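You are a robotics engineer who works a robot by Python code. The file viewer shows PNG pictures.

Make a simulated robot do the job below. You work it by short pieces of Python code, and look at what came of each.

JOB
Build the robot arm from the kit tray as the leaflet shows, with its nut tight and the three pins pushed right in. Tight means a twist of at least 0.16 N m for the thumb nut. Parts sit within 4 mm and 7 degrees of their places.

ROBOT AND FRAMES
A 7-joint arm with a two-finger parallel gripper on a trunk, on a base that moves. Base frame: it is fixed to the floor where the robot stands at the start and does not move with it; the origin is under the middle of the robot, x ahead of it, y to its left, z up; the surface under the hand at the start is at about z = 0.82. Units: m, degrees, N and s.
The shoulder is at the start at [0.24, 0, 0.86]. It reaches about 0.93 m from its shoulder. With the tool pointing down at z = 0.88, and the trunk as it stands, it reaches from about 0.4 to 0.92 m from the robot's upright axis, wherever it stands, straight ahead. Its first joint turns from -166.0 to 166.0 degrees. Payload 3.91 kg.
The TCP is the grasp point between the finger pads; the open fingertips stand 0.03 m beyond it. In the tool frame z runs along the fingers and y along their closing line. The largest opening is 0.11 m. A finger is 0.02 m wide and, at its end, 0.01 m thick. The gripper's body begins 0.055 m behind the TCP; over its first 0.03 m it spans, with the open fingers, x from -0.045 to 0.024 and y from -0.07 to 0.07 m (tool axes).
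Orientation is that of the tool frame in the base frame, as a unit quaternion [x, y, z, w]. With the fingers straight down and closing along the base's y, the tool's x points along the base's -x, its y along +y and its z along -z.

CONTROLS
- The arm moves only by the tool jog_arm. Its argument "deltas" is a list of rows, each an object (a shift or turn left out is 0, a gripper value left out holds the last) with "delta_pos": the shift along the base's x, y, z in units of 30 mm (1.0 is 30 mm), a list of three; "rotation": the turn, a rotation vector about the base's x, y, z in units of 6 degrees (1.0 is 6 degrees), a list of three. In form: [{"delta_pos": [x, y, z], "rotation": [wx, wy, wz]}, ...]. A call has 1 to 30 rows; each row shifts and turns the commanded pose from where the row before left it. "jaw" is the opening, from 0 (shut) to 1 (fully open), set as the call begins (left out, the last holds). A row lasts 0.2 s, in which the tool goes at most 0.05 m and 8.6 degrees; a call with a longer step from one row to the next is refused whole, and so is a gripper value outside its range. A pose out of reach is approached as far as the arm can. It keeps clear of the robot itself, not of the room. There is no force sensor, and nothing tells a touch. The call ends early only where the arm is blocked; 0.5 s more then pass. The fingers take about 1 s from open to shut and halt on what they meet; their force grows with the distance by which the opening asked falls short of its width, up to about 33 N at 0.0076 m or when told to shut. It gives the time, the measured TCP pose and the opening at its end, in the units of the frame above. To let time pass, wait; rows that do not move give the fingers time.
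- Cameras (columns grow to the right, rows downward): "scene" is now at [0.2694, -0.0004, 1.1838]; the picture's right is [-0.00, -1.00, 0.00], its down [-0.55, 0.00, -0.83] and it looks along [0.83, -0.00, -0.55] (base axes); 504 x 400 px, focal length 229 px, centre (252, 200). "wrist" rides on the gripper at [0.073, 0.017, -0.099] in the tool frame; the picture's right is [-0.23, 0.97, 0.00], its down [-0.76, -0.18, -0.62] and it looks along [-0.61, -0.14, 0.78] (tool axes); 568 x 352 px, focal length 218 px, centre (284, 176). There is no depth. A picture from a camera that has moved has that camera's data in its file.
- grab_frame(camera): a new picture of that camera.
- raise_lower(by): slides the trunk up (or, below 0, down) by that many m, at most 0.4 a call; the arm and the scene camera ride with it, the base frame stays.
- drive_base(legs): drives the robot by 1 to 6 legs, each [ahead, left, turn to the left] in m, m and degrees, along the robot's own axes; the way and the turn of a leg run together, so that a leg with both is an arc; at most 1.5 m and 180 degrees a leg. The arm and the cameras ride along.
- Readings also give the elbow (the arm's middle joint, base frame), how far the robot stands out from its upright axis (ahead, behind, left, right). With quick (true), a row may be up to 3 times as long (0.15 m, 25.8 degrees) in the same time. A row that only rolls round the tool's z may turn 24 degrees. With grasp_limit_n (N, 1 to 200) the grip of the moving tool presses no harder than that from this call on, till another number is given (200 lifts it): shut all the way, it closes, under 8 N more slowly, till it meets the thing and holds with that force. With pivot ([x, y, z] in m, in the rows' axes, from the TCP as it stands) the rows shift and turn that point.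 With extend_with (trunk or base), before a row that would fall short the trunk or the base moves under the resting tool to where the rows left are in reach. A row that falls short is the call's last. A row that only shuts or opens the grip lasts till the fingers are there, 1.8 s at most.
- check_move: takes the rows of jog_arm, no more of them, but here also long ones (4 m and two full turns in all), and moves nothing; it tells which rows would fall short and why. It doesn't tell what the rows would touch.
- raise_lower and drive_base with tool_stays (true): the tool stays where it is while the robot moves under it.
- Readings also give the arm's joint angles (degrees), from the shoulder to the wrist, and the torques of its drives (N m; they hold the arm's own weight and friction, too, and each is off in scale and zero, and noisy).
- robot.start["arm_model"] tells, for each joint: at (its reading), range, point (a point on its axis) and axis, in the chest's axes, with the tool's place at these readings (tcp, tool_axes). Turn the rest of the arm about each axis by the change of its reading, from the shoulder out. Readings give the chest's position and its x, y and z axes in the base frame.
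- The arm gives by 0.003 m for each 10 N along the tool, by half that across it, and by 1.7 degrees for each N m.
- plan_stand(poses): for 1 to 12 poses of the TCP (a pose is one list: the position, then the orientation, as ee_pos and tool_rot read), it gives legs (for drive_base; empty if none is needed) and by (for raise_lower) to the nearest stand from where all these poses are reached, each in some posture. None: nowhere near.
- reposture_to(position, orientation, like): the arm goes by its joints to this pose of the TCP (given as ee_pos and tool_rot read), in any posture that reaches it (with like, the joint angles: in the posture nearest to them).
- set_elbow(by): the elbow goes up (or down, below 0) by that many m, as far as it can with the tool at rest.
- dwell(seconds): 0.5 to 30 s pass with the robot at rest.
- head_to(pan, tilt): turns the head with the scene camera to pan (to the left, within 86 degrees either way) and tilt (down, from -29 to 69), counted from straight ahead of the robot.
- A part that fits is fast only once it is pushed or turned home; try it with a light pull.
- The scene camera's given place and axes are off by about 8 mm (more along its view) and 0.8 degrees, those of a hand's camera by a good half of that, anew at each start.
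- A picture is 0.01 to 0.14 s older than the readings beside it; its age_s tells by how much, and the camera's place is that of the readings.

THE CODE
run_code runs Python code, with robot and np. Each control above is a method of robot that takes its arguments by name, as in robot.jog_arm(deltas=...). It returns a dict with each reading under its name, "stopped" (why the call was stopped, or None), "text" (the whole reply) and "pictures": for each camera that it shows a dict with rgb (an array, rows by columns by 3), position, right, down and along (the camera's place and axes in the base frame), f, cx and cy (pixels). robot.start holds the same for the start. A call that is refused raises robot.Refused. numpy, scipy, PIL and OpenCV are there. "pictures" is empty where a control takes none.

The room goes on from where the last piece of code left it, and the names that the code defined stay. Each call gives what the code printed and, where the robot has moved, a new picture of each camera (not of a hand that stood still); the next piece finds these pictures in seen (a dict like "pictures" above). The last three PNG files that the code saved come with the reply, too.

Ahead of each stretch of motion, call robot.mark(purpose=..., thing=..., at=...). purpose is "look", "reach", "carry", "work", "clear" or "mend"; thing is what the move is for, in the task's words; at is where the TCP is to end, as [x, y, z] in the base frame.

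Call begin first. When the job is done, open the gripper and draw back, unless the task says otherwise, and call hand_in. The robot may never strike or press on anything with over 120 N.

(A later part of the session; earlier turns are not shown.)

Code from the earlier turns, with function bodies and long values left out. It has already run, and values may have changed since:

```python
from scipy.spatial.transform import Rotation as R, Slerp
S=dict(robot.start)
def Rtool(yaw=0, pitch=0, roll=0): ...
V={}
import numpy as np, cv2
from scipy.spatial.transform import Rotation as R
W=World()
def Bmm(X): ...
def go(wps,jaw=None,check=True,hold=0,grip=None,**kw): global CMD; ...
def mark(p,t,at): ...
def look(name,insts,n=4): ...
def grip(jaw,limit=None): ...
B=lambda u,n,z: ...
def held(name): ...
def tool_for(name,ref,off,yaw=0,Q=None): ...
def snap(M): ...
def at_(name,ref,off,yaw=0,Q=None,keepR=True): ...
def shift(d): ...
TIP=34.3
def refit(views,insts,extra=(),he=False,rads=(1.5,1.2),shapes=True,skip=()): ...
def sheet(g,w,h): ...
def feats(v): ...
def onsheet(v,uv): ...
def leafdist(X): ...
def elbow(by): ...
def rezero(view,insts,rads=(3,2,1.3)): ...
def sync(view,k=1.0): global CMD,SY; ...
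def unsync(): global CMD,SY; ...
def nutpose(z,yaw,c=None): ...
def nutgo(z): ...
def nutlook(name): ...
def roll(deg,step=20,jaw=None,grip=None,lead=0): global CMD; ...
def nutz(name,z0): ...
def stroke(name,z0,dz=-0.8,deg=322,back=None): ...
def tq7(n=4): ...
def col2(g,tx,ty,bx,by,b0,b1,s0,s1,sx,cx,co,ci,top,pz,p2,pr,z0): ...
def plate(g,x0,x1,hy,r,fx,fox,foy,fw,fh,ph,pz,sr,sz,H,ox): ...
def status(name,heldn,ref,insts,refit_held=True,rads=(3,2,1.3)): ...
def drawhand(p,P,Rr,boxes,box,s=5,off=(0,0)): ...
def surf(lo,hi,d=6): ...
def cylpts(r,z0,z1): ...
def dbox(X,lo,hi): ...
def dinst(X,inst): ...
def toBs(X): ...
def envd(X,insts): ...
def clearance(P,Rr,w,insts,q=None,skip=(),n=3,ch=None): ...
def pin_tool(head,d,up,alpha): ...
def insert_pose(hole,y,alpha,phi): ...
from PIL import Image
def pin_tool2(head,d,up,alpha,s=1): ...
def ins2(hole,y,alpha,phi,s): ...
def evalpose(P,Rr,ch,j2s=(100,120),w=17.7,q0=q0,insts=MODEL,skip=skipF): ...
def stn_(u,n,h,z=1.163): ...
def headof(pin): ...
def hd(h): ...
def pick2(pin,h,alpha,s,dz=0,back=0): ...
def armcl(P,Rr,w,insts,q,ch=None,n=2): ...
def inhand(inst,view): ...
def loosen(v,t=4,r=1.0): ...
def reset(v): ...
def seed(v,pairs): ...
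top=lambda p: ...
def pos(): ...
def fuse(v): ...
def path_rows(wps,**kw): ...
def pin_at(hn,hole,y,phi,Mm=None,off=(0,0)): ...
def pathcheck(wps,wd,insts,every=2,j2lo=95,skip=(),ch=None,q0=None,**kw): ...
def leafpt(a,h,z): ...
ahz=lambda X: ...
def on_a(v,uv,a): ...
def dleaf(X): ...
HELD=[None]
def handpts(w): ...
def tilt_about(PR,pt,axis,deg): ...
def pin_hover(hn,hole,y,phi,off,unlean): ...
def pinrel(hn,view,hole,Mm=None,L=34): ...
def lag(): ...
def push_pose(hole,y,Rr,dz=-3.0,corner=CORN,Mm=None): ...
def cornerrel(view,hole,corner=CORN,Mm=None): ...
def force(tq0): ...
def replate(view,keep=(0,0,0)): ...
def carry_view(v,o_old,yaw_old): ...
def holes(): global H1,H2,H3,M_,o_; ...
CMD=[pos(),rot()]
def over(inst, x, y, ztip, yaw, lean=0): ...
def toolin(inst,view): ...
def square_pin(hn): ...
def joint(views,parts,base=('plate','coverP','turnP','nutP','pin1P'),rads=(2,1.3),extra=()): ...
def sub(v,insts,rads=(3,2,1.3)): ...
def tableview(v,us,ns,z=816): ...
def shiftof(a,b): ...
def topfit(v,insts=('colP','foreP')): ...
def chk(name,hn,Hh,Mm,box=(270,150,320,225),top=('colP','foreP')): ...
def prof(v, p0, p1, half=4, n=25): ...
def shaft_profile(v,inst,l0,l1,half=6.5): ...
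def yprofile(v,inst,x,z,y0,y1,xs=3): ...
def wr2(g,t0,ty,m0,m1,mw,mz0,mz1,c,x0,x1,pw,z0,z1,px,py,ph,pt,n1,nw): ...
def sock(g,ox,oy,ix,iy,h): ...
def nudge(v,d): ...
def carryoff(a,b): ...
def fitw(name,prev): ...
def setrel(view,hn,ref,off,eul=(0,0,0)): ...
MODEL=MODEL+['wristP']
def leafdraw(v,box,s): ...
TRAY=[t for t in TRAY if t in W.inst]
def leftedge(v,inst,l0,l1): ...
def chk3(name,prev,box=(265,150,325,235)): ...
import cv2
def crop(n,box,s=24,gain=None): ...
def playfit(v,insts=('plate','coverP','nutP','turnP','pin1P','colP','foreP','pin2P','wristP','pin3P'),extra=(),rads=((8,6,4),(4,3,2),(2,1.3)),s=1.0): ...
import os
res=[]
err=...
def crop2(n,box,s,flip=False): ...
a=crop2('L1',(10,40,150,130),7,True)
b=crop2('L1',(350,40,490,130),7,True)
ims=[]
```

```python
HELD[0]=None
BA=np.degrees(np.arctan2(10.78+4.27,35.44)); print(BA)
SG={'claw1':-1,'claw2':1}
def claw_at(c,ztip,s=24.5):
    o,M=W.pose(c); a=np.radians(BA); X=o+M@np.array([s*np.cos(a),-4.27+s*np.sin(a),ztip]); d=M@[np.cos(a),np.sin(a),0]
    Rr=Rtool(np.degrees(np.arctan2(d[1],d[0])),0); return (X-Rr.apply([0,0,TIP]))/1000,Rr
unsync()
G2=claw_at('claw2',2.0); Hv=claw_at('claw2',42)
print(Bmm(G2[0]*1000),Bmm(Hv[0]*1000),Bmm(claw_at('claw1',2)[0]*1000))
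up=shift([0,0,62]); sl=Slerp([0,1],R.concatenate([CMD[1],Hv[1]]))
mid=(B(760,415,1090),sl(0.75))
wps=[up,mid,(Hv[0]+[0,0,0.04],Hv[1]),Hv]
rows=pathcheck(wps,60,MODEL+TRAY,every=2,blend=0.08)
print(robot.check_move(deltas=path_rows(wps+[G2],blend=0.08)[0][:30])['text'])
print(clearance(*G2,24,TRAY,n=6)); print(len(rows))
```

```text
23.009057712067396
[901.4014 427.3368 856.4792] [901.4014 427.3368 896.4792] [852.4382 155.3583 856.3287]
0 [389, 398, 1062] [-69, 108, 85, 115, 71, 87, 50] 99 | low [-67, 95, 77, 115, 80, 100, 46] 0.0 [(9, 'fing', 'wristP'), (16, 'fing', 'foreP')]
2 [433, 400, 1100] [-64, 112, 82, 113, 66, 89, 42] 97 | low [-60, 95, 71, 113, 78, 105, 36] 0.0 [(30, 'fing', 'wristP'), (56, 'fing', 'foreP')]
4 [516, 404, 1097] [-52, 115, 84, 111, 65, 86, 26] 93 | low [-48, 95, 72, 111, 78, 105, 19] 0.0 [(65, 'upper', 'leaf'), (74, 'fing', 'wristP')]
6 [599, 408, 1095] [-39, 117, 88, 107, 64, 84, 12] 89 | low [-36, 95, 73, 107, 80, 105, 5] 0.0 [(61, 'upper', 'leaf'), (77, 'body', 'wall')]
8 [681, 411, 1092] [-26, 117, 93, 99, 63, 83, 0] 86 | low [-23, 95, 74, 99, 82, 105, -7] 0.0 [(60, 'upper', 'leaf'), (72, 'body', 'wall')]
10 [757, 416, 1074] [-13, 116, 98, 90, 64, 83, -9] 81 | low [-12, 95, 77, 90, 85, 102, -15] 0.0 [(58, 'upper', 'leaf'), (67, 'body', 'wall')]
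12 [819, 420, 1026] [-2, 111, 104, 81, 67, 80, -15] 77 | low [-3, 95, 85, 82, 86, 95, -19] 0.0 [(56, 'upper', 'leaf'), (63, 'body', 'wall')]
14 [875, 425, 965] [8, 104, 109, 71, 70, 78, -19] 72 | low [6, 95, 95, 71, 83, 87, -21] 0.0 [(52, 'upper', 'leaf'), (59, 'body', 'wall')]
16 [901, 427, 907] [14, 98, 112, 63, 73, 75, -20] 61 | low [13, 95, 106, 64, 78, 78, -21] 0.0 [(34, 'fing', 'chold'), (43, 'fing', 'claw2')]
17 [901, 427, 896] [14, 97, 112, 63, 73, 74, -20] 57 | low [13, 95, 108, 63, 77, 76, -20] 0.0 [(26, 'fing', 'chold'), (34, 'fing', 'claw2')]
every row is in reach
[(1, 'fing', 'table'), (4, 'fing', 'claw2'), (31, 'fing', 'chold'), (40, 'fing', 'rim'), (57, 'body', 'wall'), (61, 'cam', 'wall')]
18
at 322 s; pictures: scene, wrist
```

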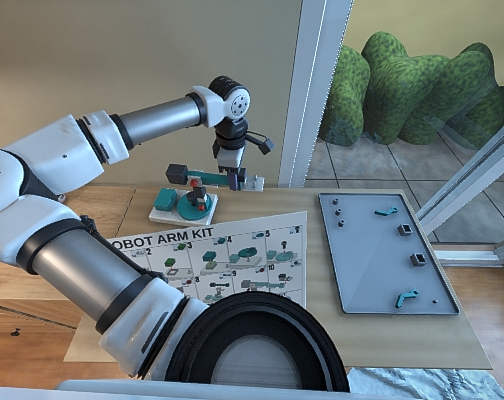

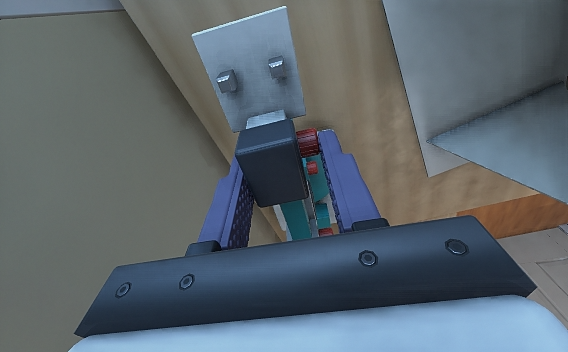

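```python
mark('clear','pin 3',up[0])
grip(0.55)
mark('reach','claw (far one)',G2[0])
go(wps,blend=0.08)
look('c2a',TRAY,n=8); loosen('c2a',3,0.5)
rezero('c2a',['claw2','chold','whold','claw1'],rads=(5,3,2,1.3))
print(toolin('claw2','c2a'))
Image.fromarray(W.draw('c2a',gamma=0.7,box=(170,40,400,270),size=1200)).save('z2.png')
```

```text
width 0.0607 t 323.1
rows 18 err mm [-0.8  1.  -1.3] deg [ 0.3  -0.2  -0.31] B [900.2 427.1 895.2] w 0.0607 q [12.8, 93.6, 106.1, 63.3, 79.7, 77.4, -20.6] clear [0.087, 0.111, 0.399]
c2a@ x=1.77(0.14) y=0.70(0.24) z=-0.73(0.29) a=-0.09(0.19) b=0.22(0.12) c=-0.02(0.04)
(array([22.36,  3.24, 40.66]), array([   0.16,   -0.24, -157.31]))
at 327 s; pictures: scene, wrist, z2.png
```

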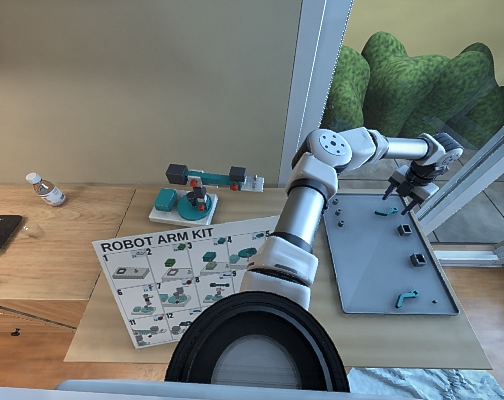

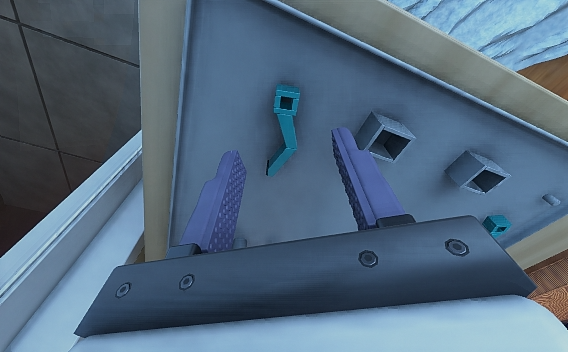

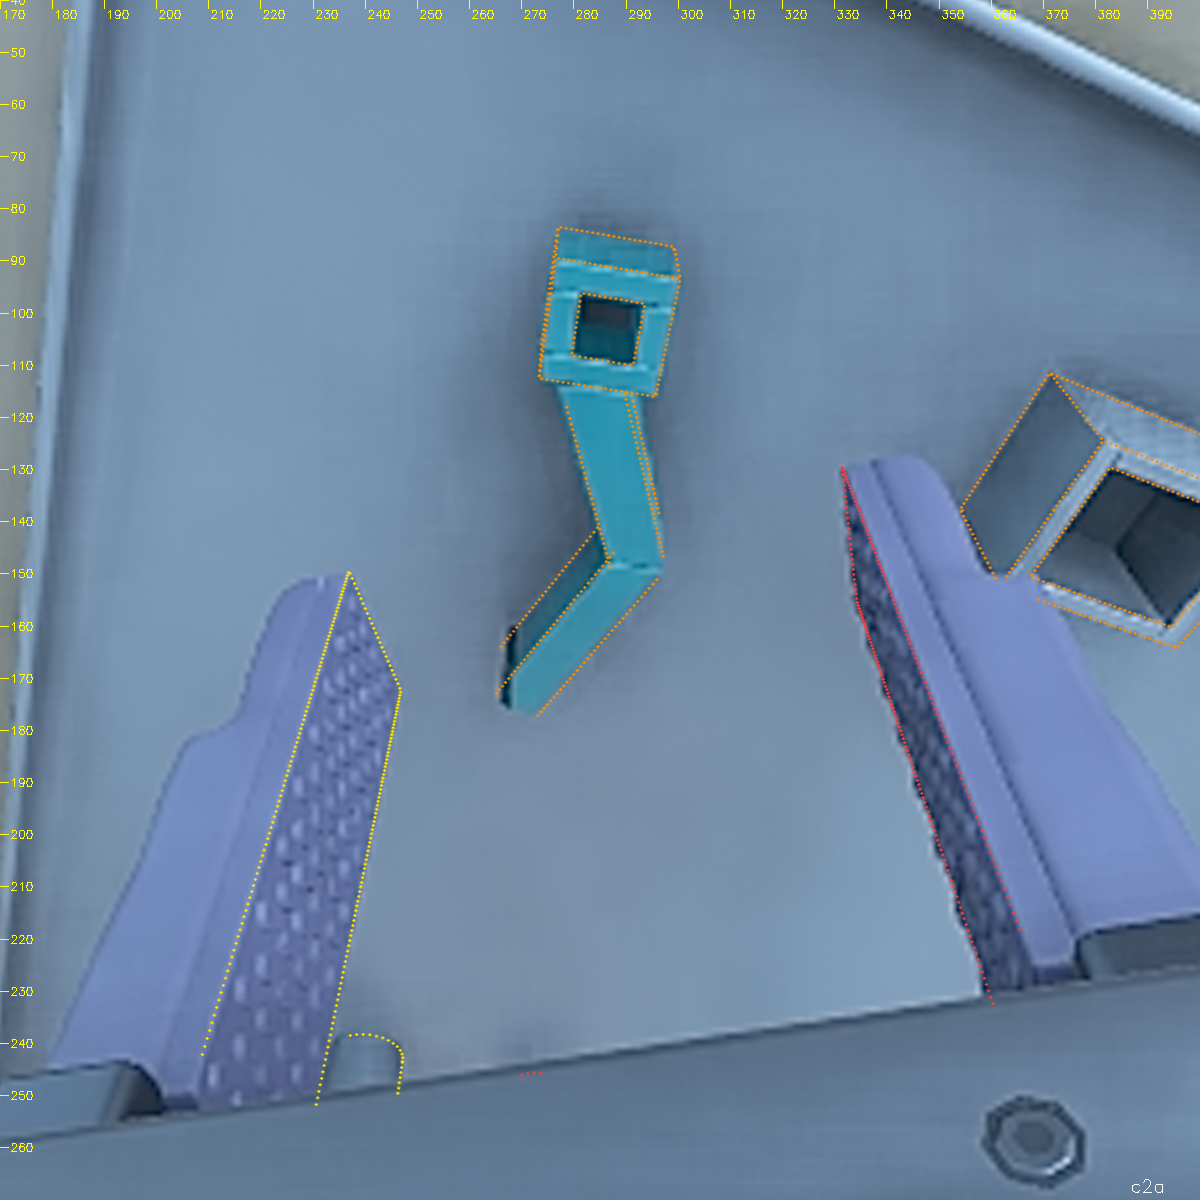

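```python
def rect(view,inst,z,xr,yr,s=14):
    o,M=W.pose(inst,view); xs=np.arange(xr[0],xr[1],1/s); ys=np.arange(yr[1],yr[0],-1/s); X,Y=np.meshgrid(xs,ys)
    P=o+np.c_[X.ravel(),Y.ravel(),np.full(X.size,z)]@M.T; uv=np.array(W.project(view,P))[:,:2].reshape(*X.shape,2).astype(np.float32)
    im=V[view].get('f32',V[view]['rgb']).astype(np.float32); out=cv2.remap(im,uv[...,0]-0.5,uv[...,1]-0.5,cv2.INTER_CUBIC)
    out=(np.clip(out/np.percentile(out,99.5),0,1)**0.75*255).astype(np.uint8).copy()
    for x in range(int(np.ceil(xr[0]/5))*5,int(xr[1]),5):
        for y in range(int(np.ceil(yr[0]/5))*5,int(yr[1]),5): cv2.circle(out,(int((x-xr[0])*s),int((yr[1]-y)*s)),2 if (x%10 or y%10) else 3,(255,255,0) if (x or y) else (255,0,0),-1)
    for x in range(int(np.ceil(xr[0]/10))*10,int(xr[1]),10): cv2.putText(out,str(x),(int((x-xr[0])*s)-8,14),0,0.5,(255,255,0),1)
    for y in range(int(np.ceil(yr[0]/10))*10,int(yr[1]),10): cv2.putText(out,str(y),(2,int((yr[1]-y)*s)+5),0,0.5,(255,255,0),1)
    return out
Image.fromarray(np.vstack([rect('c2a','claw2',13.5,(-14,72),(-14,20)),rect('N2','claw1',13.5,(-14,72),(-14,20)),rect('B2','claw1',13.5,(-14,72),(-14,20))])).save('z2.png')
```

```text
at 327 s; pictures: z2.png
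```

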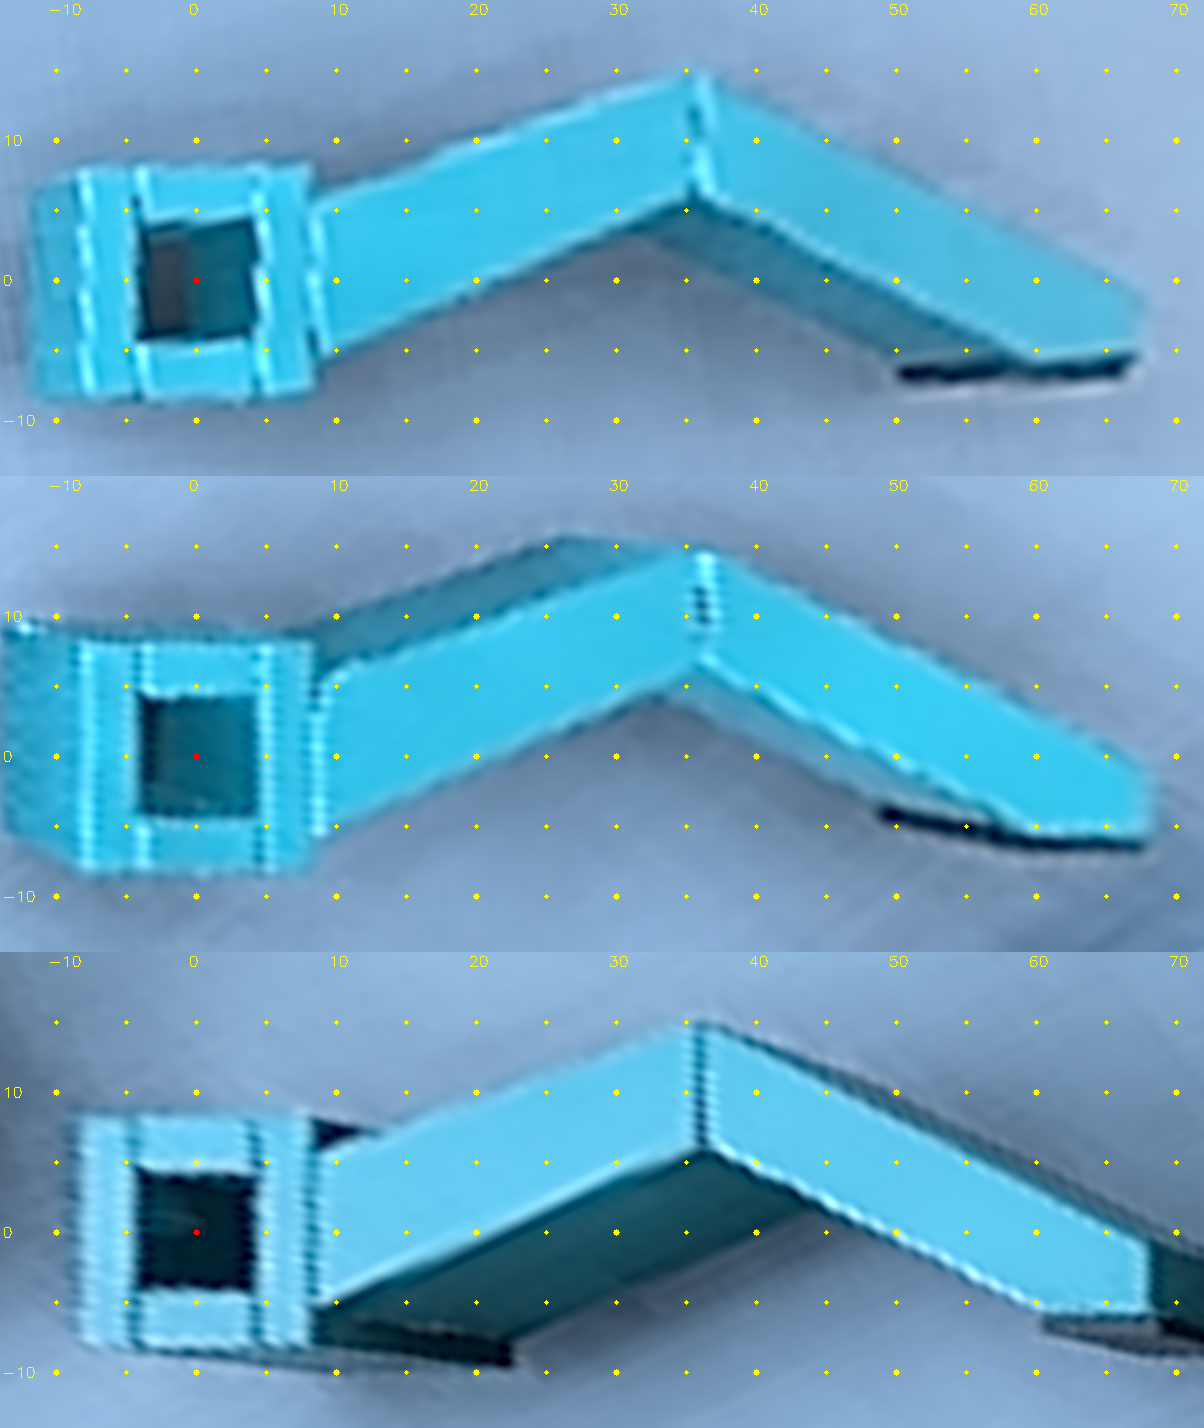

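```python
def clawb(g,ho,hi,h,a,bx,b0,b1,tx,t1,t0,px):
    g.box(-ho,ho,-ho,ho,0,h); g.rect(-hi,hi,-hi,hi,h)
    up=[(ho,a),(bx,b1),(tx,t1)]; lo=[(ho,-a),(bx,b0),(px,t0)]
    for pl in (up,lo):
        for p,q in zip(pl[:-1],pl[1:]):
            g.poly([(*p,0),(*q,0),(*q,h),(*p,h)])
    n0=len(g.boxes)
    g2=type(g)(); g2.bar(np.array([ho+1.5,0.6]),np.array([bx,(b0+b1)/2]),7.6,0,h); g2.bar(np.array([bx,(b0+b1)/2]),(px+4,-2.5),7.0,0,h); g.boxes+=g2.boxes
W.shape('clawb',clawb,ho=8.22,hi=4.28,h=13.5,a=5.5,bx=36,b0=6.5,b1=15.1,tx=67.7,t1=-1.0,t0=-5.5,px=60)
for c in ('claw1','claw2'): W.inst[c]['shape']='clawb'
print([k for k in W.p if k.startswith('clawb')],[W.prior.get(k) for k in W.p if k.startswith('clawb')])
prs=[('c2a','claw2'),('N2','claw1'),('B2','claw1'),('C2','claw2'),('N1','claw1'),('B1','claw1')]
sv=dict(W.p)
W.fit(prs,['clawb.'+k for k in ('ho','hi','h','a','b0','b1','t1','t0')]+['claw1:','claw2:']+[v+'@' for v,_ in prs[1:]],rads=(1.5,1.2),verbose=False)
W.show('clawb.'); W.show('claw2:'); W.show('claw1:')
for v,_ in prs[1:]:
    for k in 'xyzabc': W.p[v+'@'+k]=sv[v+'@'+k]
for k in sv:
    if k.startswith('claw1:'): W.p[k]=sv[k]
Image.fromarray(W.draw('c2a',gamma=0.7,box=(240,70,350,190),size=900)).save('z2.png')
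```

```text
['clawb.ho', 'clawb.hi', 'clawb.h', 'clawb.a', 'clawb.bx', 'clawb.b0', 'clawb.b1', 'clawb.tx', 'clawb.t1', 'clawb.t0', 'clawb.px'] [(8.22, 2.0), (4.28, 2.0), (13.5, 2.0), (5.5, 2.0), (36.0, 2.0), (6.5, 2.0), (15.1, 2.0), (67.7, 2.0), (-1.0, 2.0), (-5.5, 2.0), (60.0, 2.0)]
clawb. ho=8.18(0.04) hi=4.29(0.06) h=13.53(0.16) a=5.56(0.08) bx=36.00 b0=6.27(0.22) b1=15.08(0.22) tx=67.70 t1=-0.90(0.38) t0=-5.58(0.35) px=60.00
claw2: x=1262.13(0.14) y=-649.89(0.13) z=820.08(0.45) yaw=126.68(0.33)
claw1: x=991.84(0.31) y=-724.07(0.28) z=820.52(0.44) yaw=142.56(0.31)
at 327 s; pictures: z2.png
```

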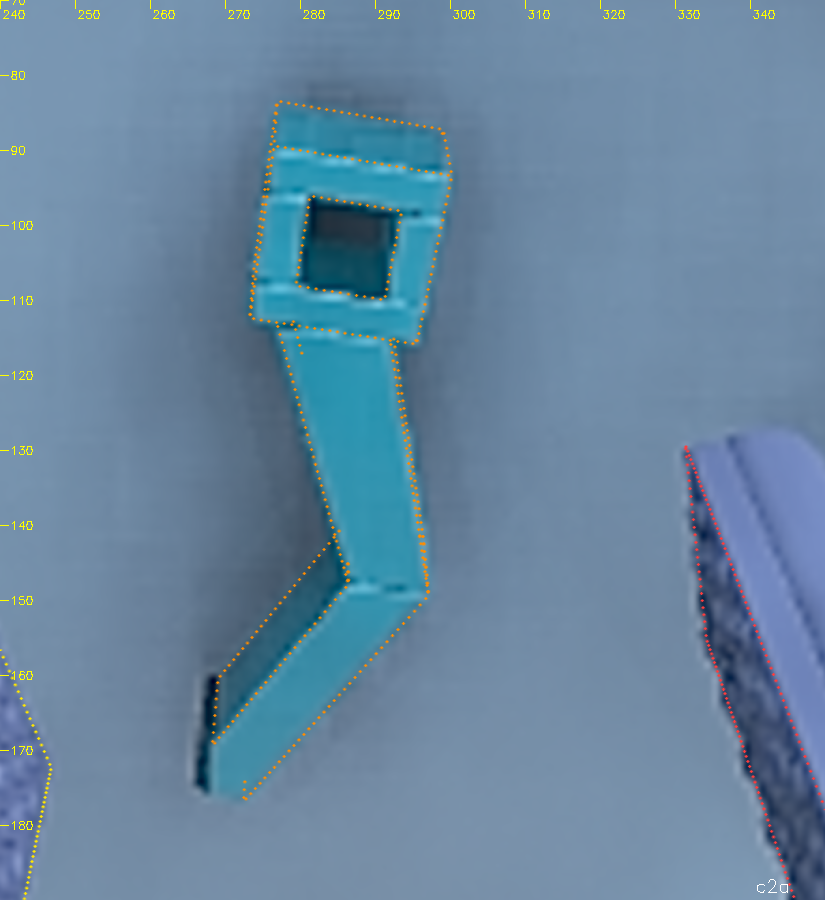

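```python
BA=21.0
def claw_at(c,ztip,s=15.6):
    o,M=W.pose(c); a=np.radians(BA); X=o+M@np.array([8.18+s*np.cos(a),s*np.sin(a),ztip]); d=M@[np.cos(a),np.sin(a),0]
    Rr=Rtool(np.degrees(np.arctan2(d[1],d[0])),0); return (X-Rr.apply([0,0,TIP]))/1000,Rr
def inbar(c,view):
    t,M=W.tool(view); o,Q=W.pose(c,view); a=np.radians(BA); Y=Q.T@(t+M@[0,0,TIP]-o); d=Q.T@(-M[:,0]); z=Q.T@M[:,2]
    e=np.array([np.cos(a),np.sin(a)]); nn=np.array([-np.sin(a),np.cos(a)]); q=Y[:2]-[8.18,0]
    print('s',round(q@e,2),'n',round(q@nn,2),'ztip',round(Y[2],2),'yaw',round(np.degrees(np.arctan2(d[1],d[0])),2),'tilt',np.round(np.degrees(z[:2]),2))
inbar('claw2','c2a'); sync('c2a',0.7)
G2=claw_at('claw2',2.6)
go([(G2[0]+[0,0,0.022],G2[1]),G2],jaw=0.22,v=0.016)
look('c2b',TRAY,n=8); loosen('c2b',2,0.4); carryoff('c2a','c2b'); rezero('c2b',['claw2','chold','whold'],rads=(3,2,1.3)); inbar('claw2','c2b')
Image.fromarray(W.draw('c2b',gamma=0.7,box=(220,90,360,240),size=1000)).save('z2.png')
```

```text
s 14.43 n -2.01 ztip 40.76 yaw 22.72 tilt [ 0.14 -0.14]
offset [ 1.86  0.27 -1.24] [ 0.2  -0.03 -0.31]
rows 5 err mm [-1.5  0.3 -0.2] deg [-0.05 -0.58  0.53] B [900.4 425.8 856.8] w 0.0247 q [13.0, 90.5, 107.6, 62.9, 81.6, 74.2, -19.5] clear [0.071, 0.096, 0.396]
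c2b@ x=0.78(0.08) y=-0.20(0.09) z=-0.09(0.18) a=0.02(0.15) b=0.31(0.10) c=-0.03(0.04)
s 16.23 n 0.26 ztip 2.96 yaw 21.45 tilt [-0.23 -0.15]
at 328 s; pictures: scene, wrist, z2.png
```

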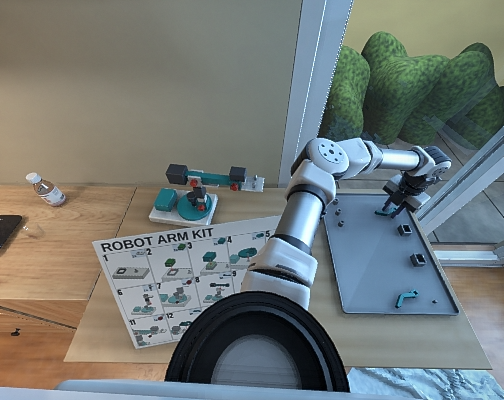

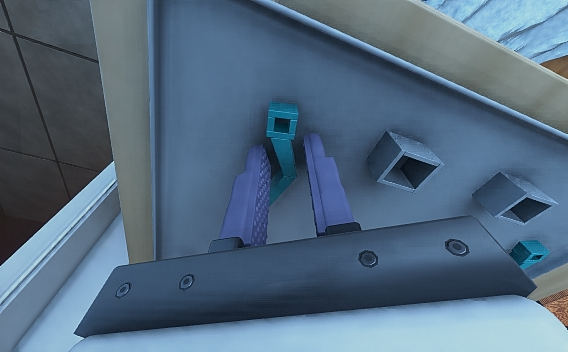

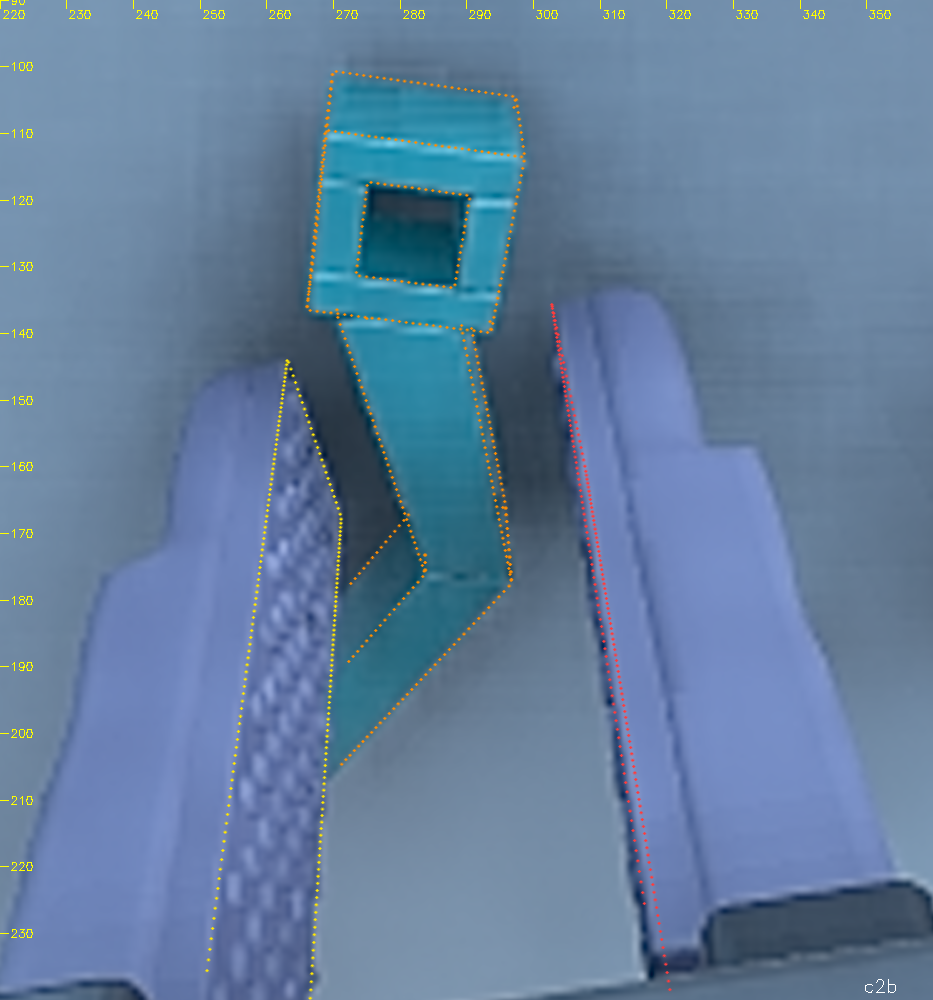

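```python
grip(0.0)
def attach_claw(c,view,name):
    t,M=W.tool(view); o,Q=W.pose(c,view); sg=SG[c]
    Mt=Rtool(sg*BA,0).as_matrix()          # tool axes in the claw's upright frame
    R0=Mt.T@np.diag([1,sg,1.])
    W.place(name,'clawb',M.T@(o-t),0,parent='tool',R0=R0,sig=(1.5,1.5,1.5,1.0,1.5,2.0)); return name
attach_claw('claw2','c2b','claw2H')
look('c2c',['claw2H','chold','whold'],n=8); loosen('c2c',1,0.2); carryoff('c2b','c2c')
W.fit([('c2c','claw2H')],['claw2H:'],rads=(3,2,1.3),verbose=False); W.show('claw2H:')
Image.fromarray(W.draw('c2c',gamma=0.7,box=(220,90,360,240),size=1000)).save('z2.png')
PEG={'claw1':-14.11,'claw2':14.11}
def claw_on(c,dz,dx=0,dy=0): return tool_for(c+'H','wristP',[50.6+dx,PEG[c]+dy,15.42+dz],Q=np.diag([1,SG[c],1.]))
unsync()
Hv=claw_on('claw2',14.4+16); print(Bmm(Hv[0]*1000), np.degrees(np.arctan2(*(-Hv[1].as_matrix()[:2,0])[::-1])))
def yawof(Rr): return np.degrees(np.arctan2(*(-Rr.as_matrix()[:2,0])[::-1]))
y0=yawof(CMD[1]); y1=yawof(Hv[1])%360; print(y0,y1)
Y=lambda f:Rtool(y0+f*(y1-y0),0)
wps=[(CMD[0]+[0,0,0.06],CMD[1]),(B(800,410,1020),Y(0.3)),(B(620,400,1090),Y(0.7)),(Hv[0]+[0,0,0.02],Hv[1]),Hv]
rows=pathcheck(wps,9,MODEL+['chold','whold','hold1','hold2','hold3'],every=2,blend=0.08); print(len(rows))
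print(clearance(*claw_on('claw2',0),18,MODEL,n=6))
```

```text
width 0.0085 t 329.2
claw2H: x=23.36(0.27) y=2.92(0.13) z=37.11(0.53) rx=0.68(0.51) ry=-0.90(0.52) yaw=0.42(0.38)
[ 466.0049  411.5656 1066.8487] -51.07647005779864
147.6754884974428 308.92352994220136
0 [901, 426, 880] [13, 92, 107, 63, 80, 76, -19] 35 | low [14, 95, 112, 62, 75, 73, -18] 0.0 [(25, 'fing', 'table'), (39, 'fing', 'chold')]
2 [885, 423, 934] [9, 97, 104, 69, 78, 79, -28] 61 | low [9, 95, 101, 68, 81, 82, -28] 0.0 [(51, 'upper', 'leaf'), (58, 'cam', 'wall')]
4 [855, 419, 964] [3, 101, 103, 77, 76, 80, -44] 78 | low [3, 95, 95, 76, 84, 86, -45] 0.0 [(45, 'cam', 'wall'), (53, 'upper', 'leaf')]
6 [825, 414, 994] [-2, 105, 102, 83, 73, 80, -59] 83 | low [-2, 95, 90, 82, 85, 91, -61] 0.0 [(37, 'cam', 'wall'), (54, 'upper', 'leaf')]
8 [792, 410, 1020] [-7, 109, 101, 89, 70, 80, -73] 87 | low [-8, 95, 86, 88, 85, 94, -76] 0.0 [(34, 'cam', 'wall'), (56, 'upper', 'leaf')]
10 [753, 407, 1038] [-14, 113, 100, 94, 67, 79, -86] 90 | low [-13, 95, 83, 94, 85, 97, -90] 0.0 [(32, 'cam', 'wall'), (57, 'upper', 'leaf')]
12 [713, 405, 1054] [-20, 117, 99, 99, 65, 78, -98] 92 | low [-19, 95, 80, 99, 84, 99, -104] 0.0 [(32, 'cam', 'wall'), (58, 'upper', 'leaf')]
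14 [673, 403, 1069] [-27, 120, 97, 103, 62, 77, -109] 94 | low [-25, 95, 77, 103, 82, 101, -117] 0.0 [(39, 'cam', 'wall'), (59, 'upper', 'leaf')]
16 [633, 401, 1083] [-34, 124, 96, 106, 59, 76, -119] 96 | low [-31, 95, 75, 106, 81, 103, -129] 0.0 [(51, 'cam', 'wall'), (61, 'upper', 'leaf')]
18 [589, 402, 1089] [-41, 124, 93, 109, 59, 77, -130] 97 | low [-37, 95, 73, 109, 80, 104, -140] 0.0 [(62, 'upper', 'leaf'), (68, 'cam', 'wall')]
20 [544, 406, 1088] [-49, 124, 92, 112, 60, 76, -140] 96 | low [-44, 95, 73, 112, 80, 103, -150] 0.0 [(64, 'upper', 'leaf'), (80, 'body', 'wall')]
22 [498, 409, 1088] [-55, 124, 91, 113, 61, 75, -150] 96 | low [-51, 95, 73, 113, 81, 103, -160] 0.0 [(57, 'fing', 'wristP'), (66, 'upper', 'leaf')]
24 [466, 412, 1077] [-59, 124, 93, 114, 62, 74, -157] 95 | low [-55, 95, 75, 114, 82, 102, -166] 0.0 [(30, 'fing', 'wristP'), (55, 'fing', 'foreP')]
25 [466, 412, 1067] [-59, 123, 94, 115, 63, 73, -157] 95 | low [-56, 95, 76, 115, 82, 100, -166] 0.0 [(20, 'fing', 'wristP'), (50, 'fing', 'foreP')]
26
[(2, 'fing', 'wristP'), (46, 'fing', 'foreP'), (55, 'fing', 'pin3P'), (56, 'body', 'wristP'), (74, 'body', 'wall'), (84, 'cam', 'wristP')]
at 329 s; pictures: scene, wrist, z2.png
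```

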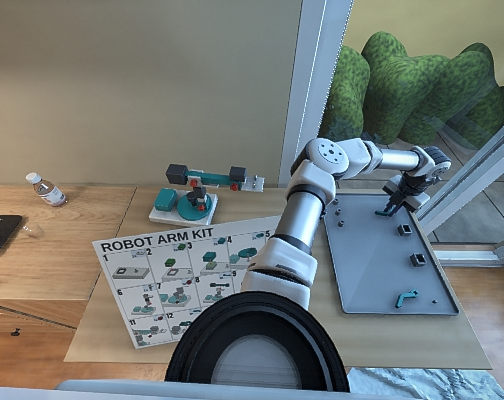

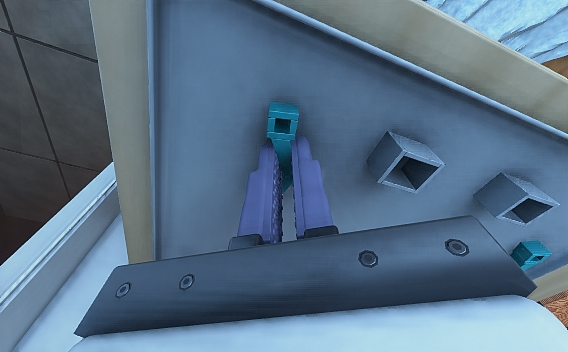

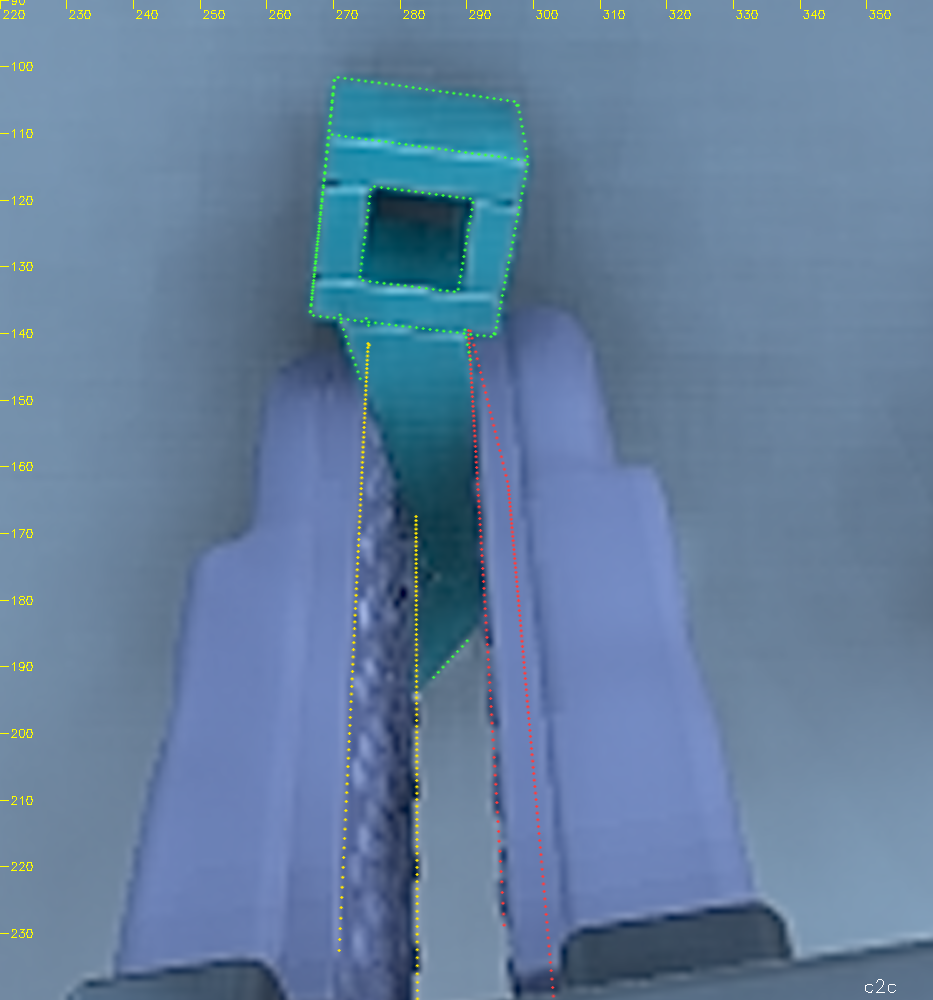

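```python
W.prior['claw2H:rx']=(0,0.3); W.prior['claw2H:ry']=(0,0.4); W.prior['claw2H:z']=(37.2,0.3)
W.fit([('c2c','claw2H')],['claw2H:'],rads=(2,1.3),verbose=False); W.show('claw2H:')
W.p['colP:rx']=0.3; W.p['foreP:rx']=0; W.p['wristP:rx']=0
Hv=claw_on('claw2',14.4+12); y1=yawof(Hv[1])%360
wps=[(CMD[0]+[0,0,0.06],CMD[1]),(B(800,392,1020),Y(0.3)),(B(620,385,1090),Y(0.7)),(Hv[0]+[0,0,0.024],Hv[1]),Hv]
mark('carry','claw (far one)',claw_on('claw2',0)[0])
go(wps,blend=0.08)
look('c2d',MODEL+['claw2H'],n=8); loosen('c2d',3,0.4)
Image.fromarray(W.draw('c2d',gamma=0.7,box=(150,0,400,250),size=1200)).save('z2.png')
```

```text
claw2H: x=23.48(0.15) y=3.01(0.08) z=37.12(0.26) rx=0.16(0.27) ry=-0.27(0.32) yaw=0.13(0.31)
rows 26 err mm [ 1.3  0.  -1.1] deg [ 0.33 -0.    0.06] B [ 466.7  416.8 1061.5] w 0.0085 q [-57.2, 110.9, 87.5, 112.6, 70.6, 84.7, -160.2] clear [0.183, 0.206, 0.189]
at 335 s; pictures: scene, wrist, z2.png
```

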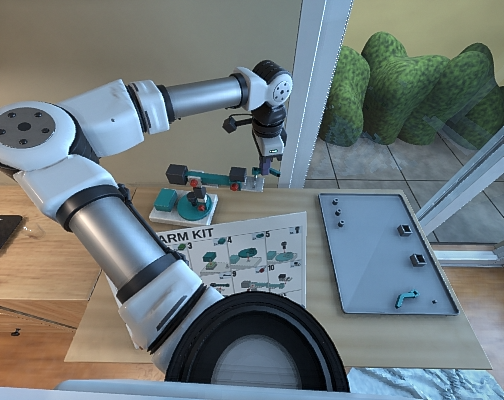

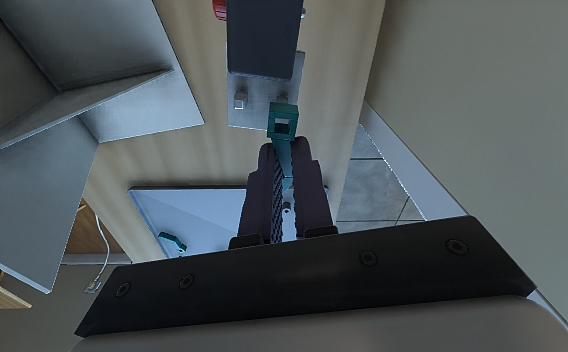

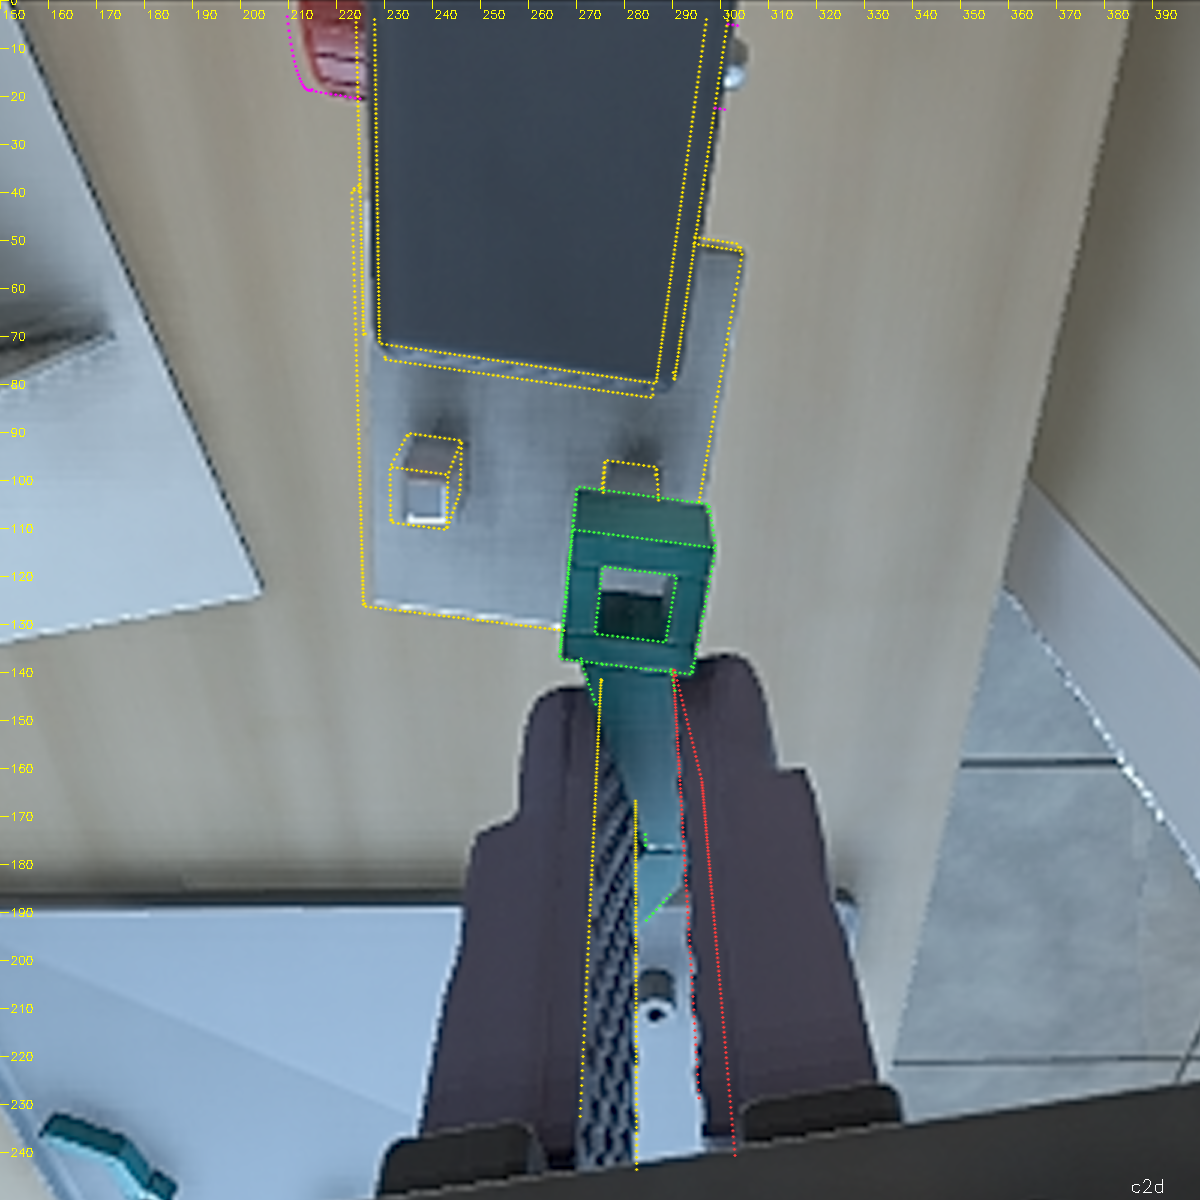

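```python
def crel(c,view):
    o,M=W.pose('wristP',view); t,Q=W.pose(c+'H',view); d=M.T@(t-o)-[50.6,PEG[c],15.42]
    e=R.from_matrix(M.T@Q@np.diag([1,SG[c],1.])).as_euler('xyz',degrees=True); print(view,c,'hub off',np.round(d,2),'deg',np.round(e,2)); return d,e
loosen('c2d',3,0.7)
W.fit([('c2d','claw2H')],['claw2H:'],rads=(2,1.3),verbose=False); W.show('claw2H:')
rezero('c2d',['wristP','pin3P'],rads=(4,3,2,1.3)); crel('claw2','c2d')
Image.fromarray(W.draw('c2d',gamma=0.7,box=(200,0,330,150),size=1200)).save('z2.png')
```

```text
claw2H: x=23.41(0.14) y=2.91(0.08) z=37.09(0.26) rx=0.11(0.27) ry=-0.01(0.34) yaw=0.02(0.37)
c2d@ x=-0.89(0.19) y=-0.39(0.13) z=1.05(0.24) a=-0.02(0.10) b=0.38(0.16) c=-0.41(0.13)
c2d claw2 hub off [-0.41 -0.21 27.33] deg [-0.41  0.63 -0.24]
at 335 s; pictures: z2.png
```

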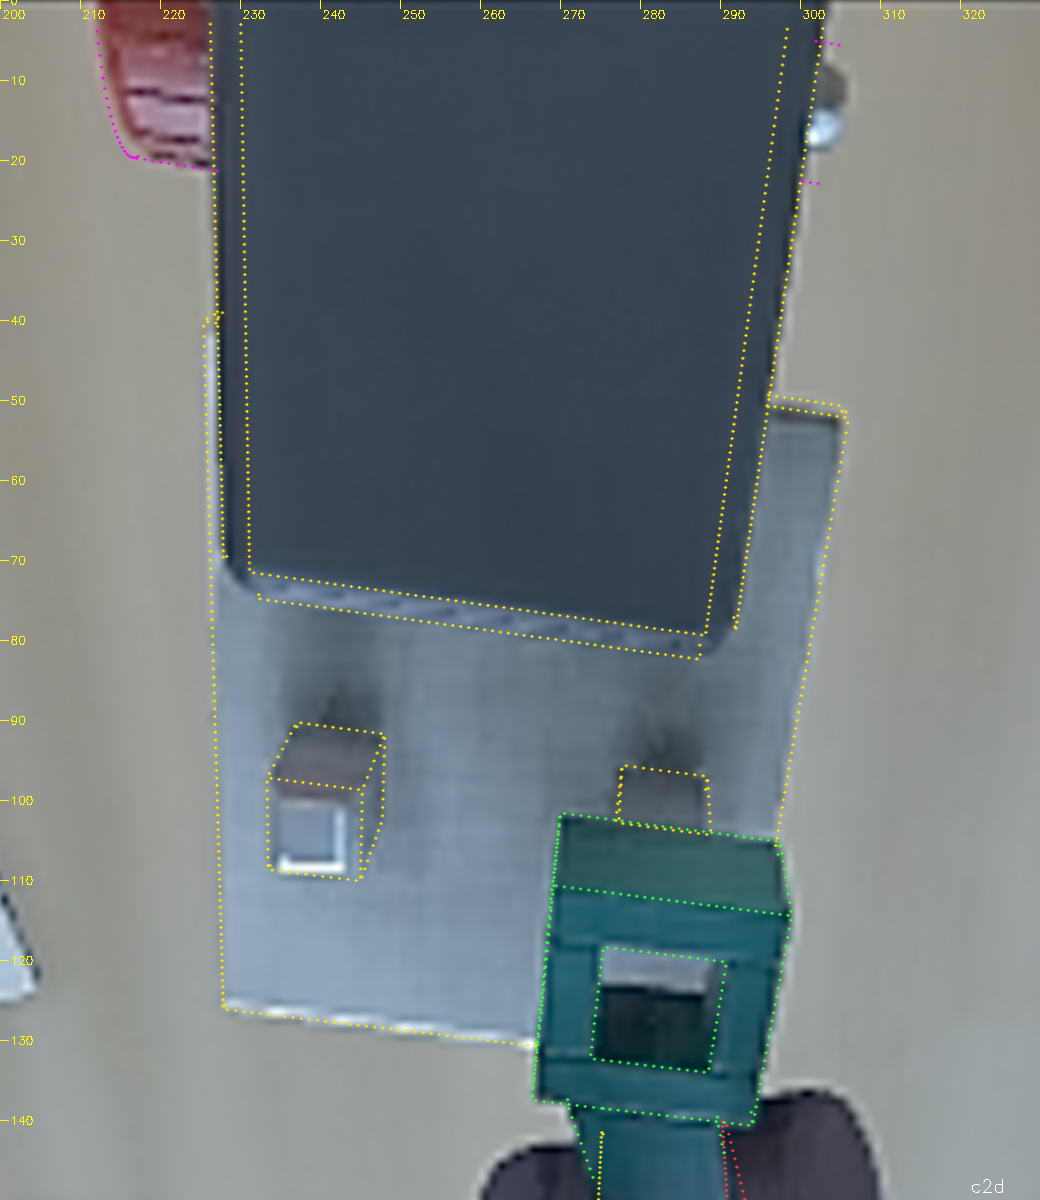

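```python
sync('c2d',0.8)
go([claw_on('claw2',17.5)],v=0.006)
def cchk(c,name,prev,insts=None):
    insts=insts or ['wristP','pin3P']
    look(name,MODEL+[c+'H'],n=8); loosen(name,3,0.7); carryoff(prev,name)
    W.fit([(name,c+'H')],[c+'H:'],rads=(2,1.3),verbose=False); W.show(c+'H:')
    rezero(name,insts,rads=(4,3,2,1.3)); r=crel(c,name)
    bx_=(200,20,345,165) if c=='claw2' else (245,20,390,165)
    Image.fromarray(np.hstack([W.draw(name,gamma=0.7,box=bx_,size=900),W.draw(name,gamma=0.7,box=bx_,size=900,over=False)])).save('z2.png'); return r
d,e=cchk('claw2','c2e','c2d'); tq0=list(S['joint torques'])
```

```text
offset [-0.02 -0.49  0.81] [ 0.25  0.46 -0.34]
rows 4 err mm [ 0.1 -1.1 -0.9] deg [0.   0.   0.57] B [ 466.9  415.3 1052.8] w 0.0085 q [-57.2, 109.9, 88.0, 112.9, 71.5, 84.1, -161.0] clear [0.177, 0.198, 0.186]
claw2H: x=23.25(0.15) y=2.88(0.08) z=37.13(0.26) rx=0.04(0.27) ry=0.15(0.33) yaw=-0.07(0.35)
c2e@ x=0.30(0.14) y=0.10(0.12) z=0.50(0.20) a=0.34(0.10) b=0.48(0.12) c=-0.07(0.11)
c2e claw2 hub off [ 1.19  0.26 17.67] deg [-0.27  0.67  0.59]
at 336 s; pictures: scene, wrist, z2.png
```

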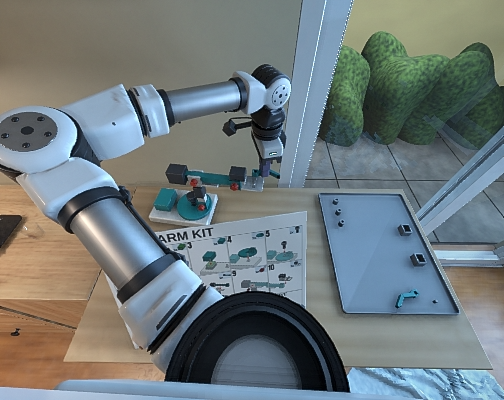

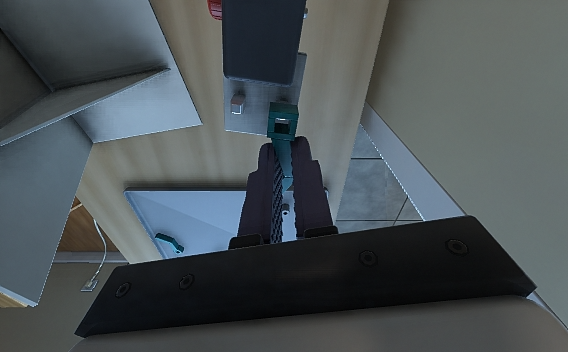

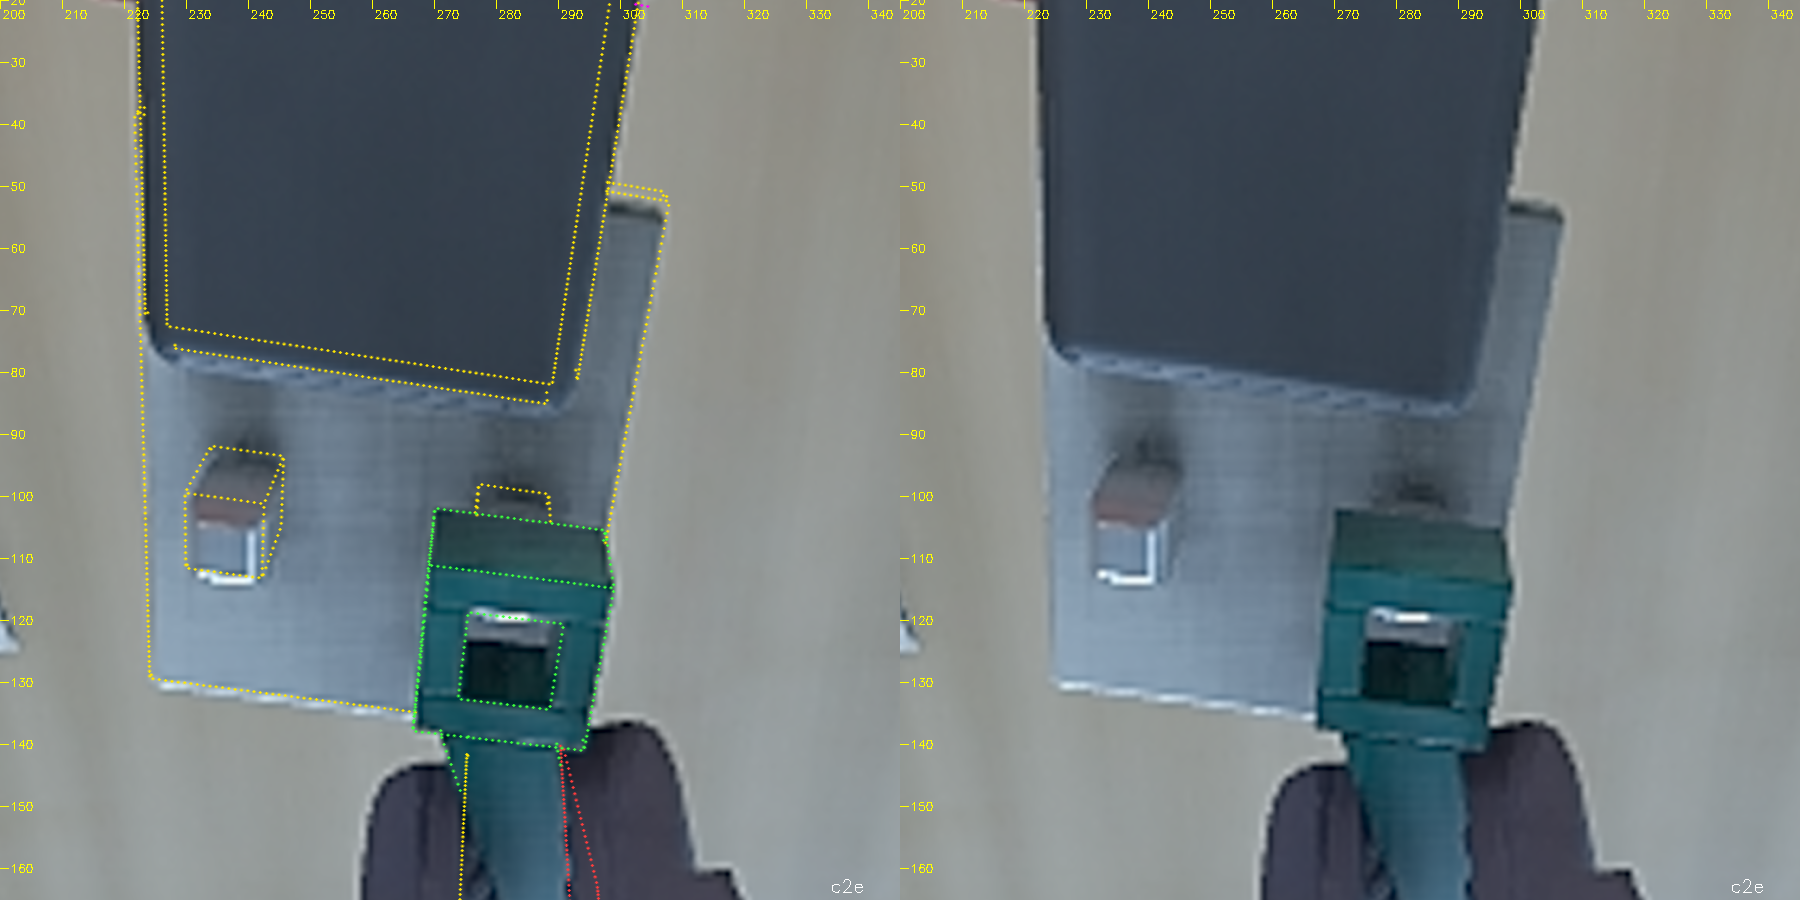

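```python
Mw=W.pose('wristP')[1]
for dx in (-1.0,-1.6,-2.2):
    sv={k:W.p['c2e@'+k] for k in 'xyzabc'}
    nudge('c2e',Mw@[dx,0,0]); rezero('c2e',['wristP','pin3P'],rads=(1.3,1.0)); crel('claw2','c2e')
    if dx!=-2.2:
        for k in sv: W.p['c2e@'+k]=sv[k]
bx_=(200,20,345,165)
Image.fromarray(np.hstack([W.draw('c2e',gamma=0.7,box=bx_,size=900),W.draw('c2d',gamma=0.7,box=bx_,size=900)])).save('z2.png')
```

```text
c2e@ x=-0.01(0.16) y=1.43(0.12) z=0.53(0.20) a=0.19(0.10) b=0.46(0.14) c=0.02(0.12)
c2e claw2 hub off [-0.07  0.31 17.63] deg [-0.31  0.52  0.68]
c2e@ x=-0.01(0.16) y=1.43(0.12) z=0.52(0.20) a=0.19(0.10) b=0.46(0.14) c=0.02(0.12)
c2e claw2 hub off [-0.07  0.31 17.62] deg [-0.31  0.52  0.68]
c2e@ x=-0.41(0.18) y=2.78(0.15) z=1.41(0.21) a=-0.64(0.11) b=0.13(0.16) c=0.05(0.14)
c2e claw2 hub off [-0.91  0.36 18.14] deg [-0.25 -0.37  0.72]
at 336 s; pictures: z2.png
```

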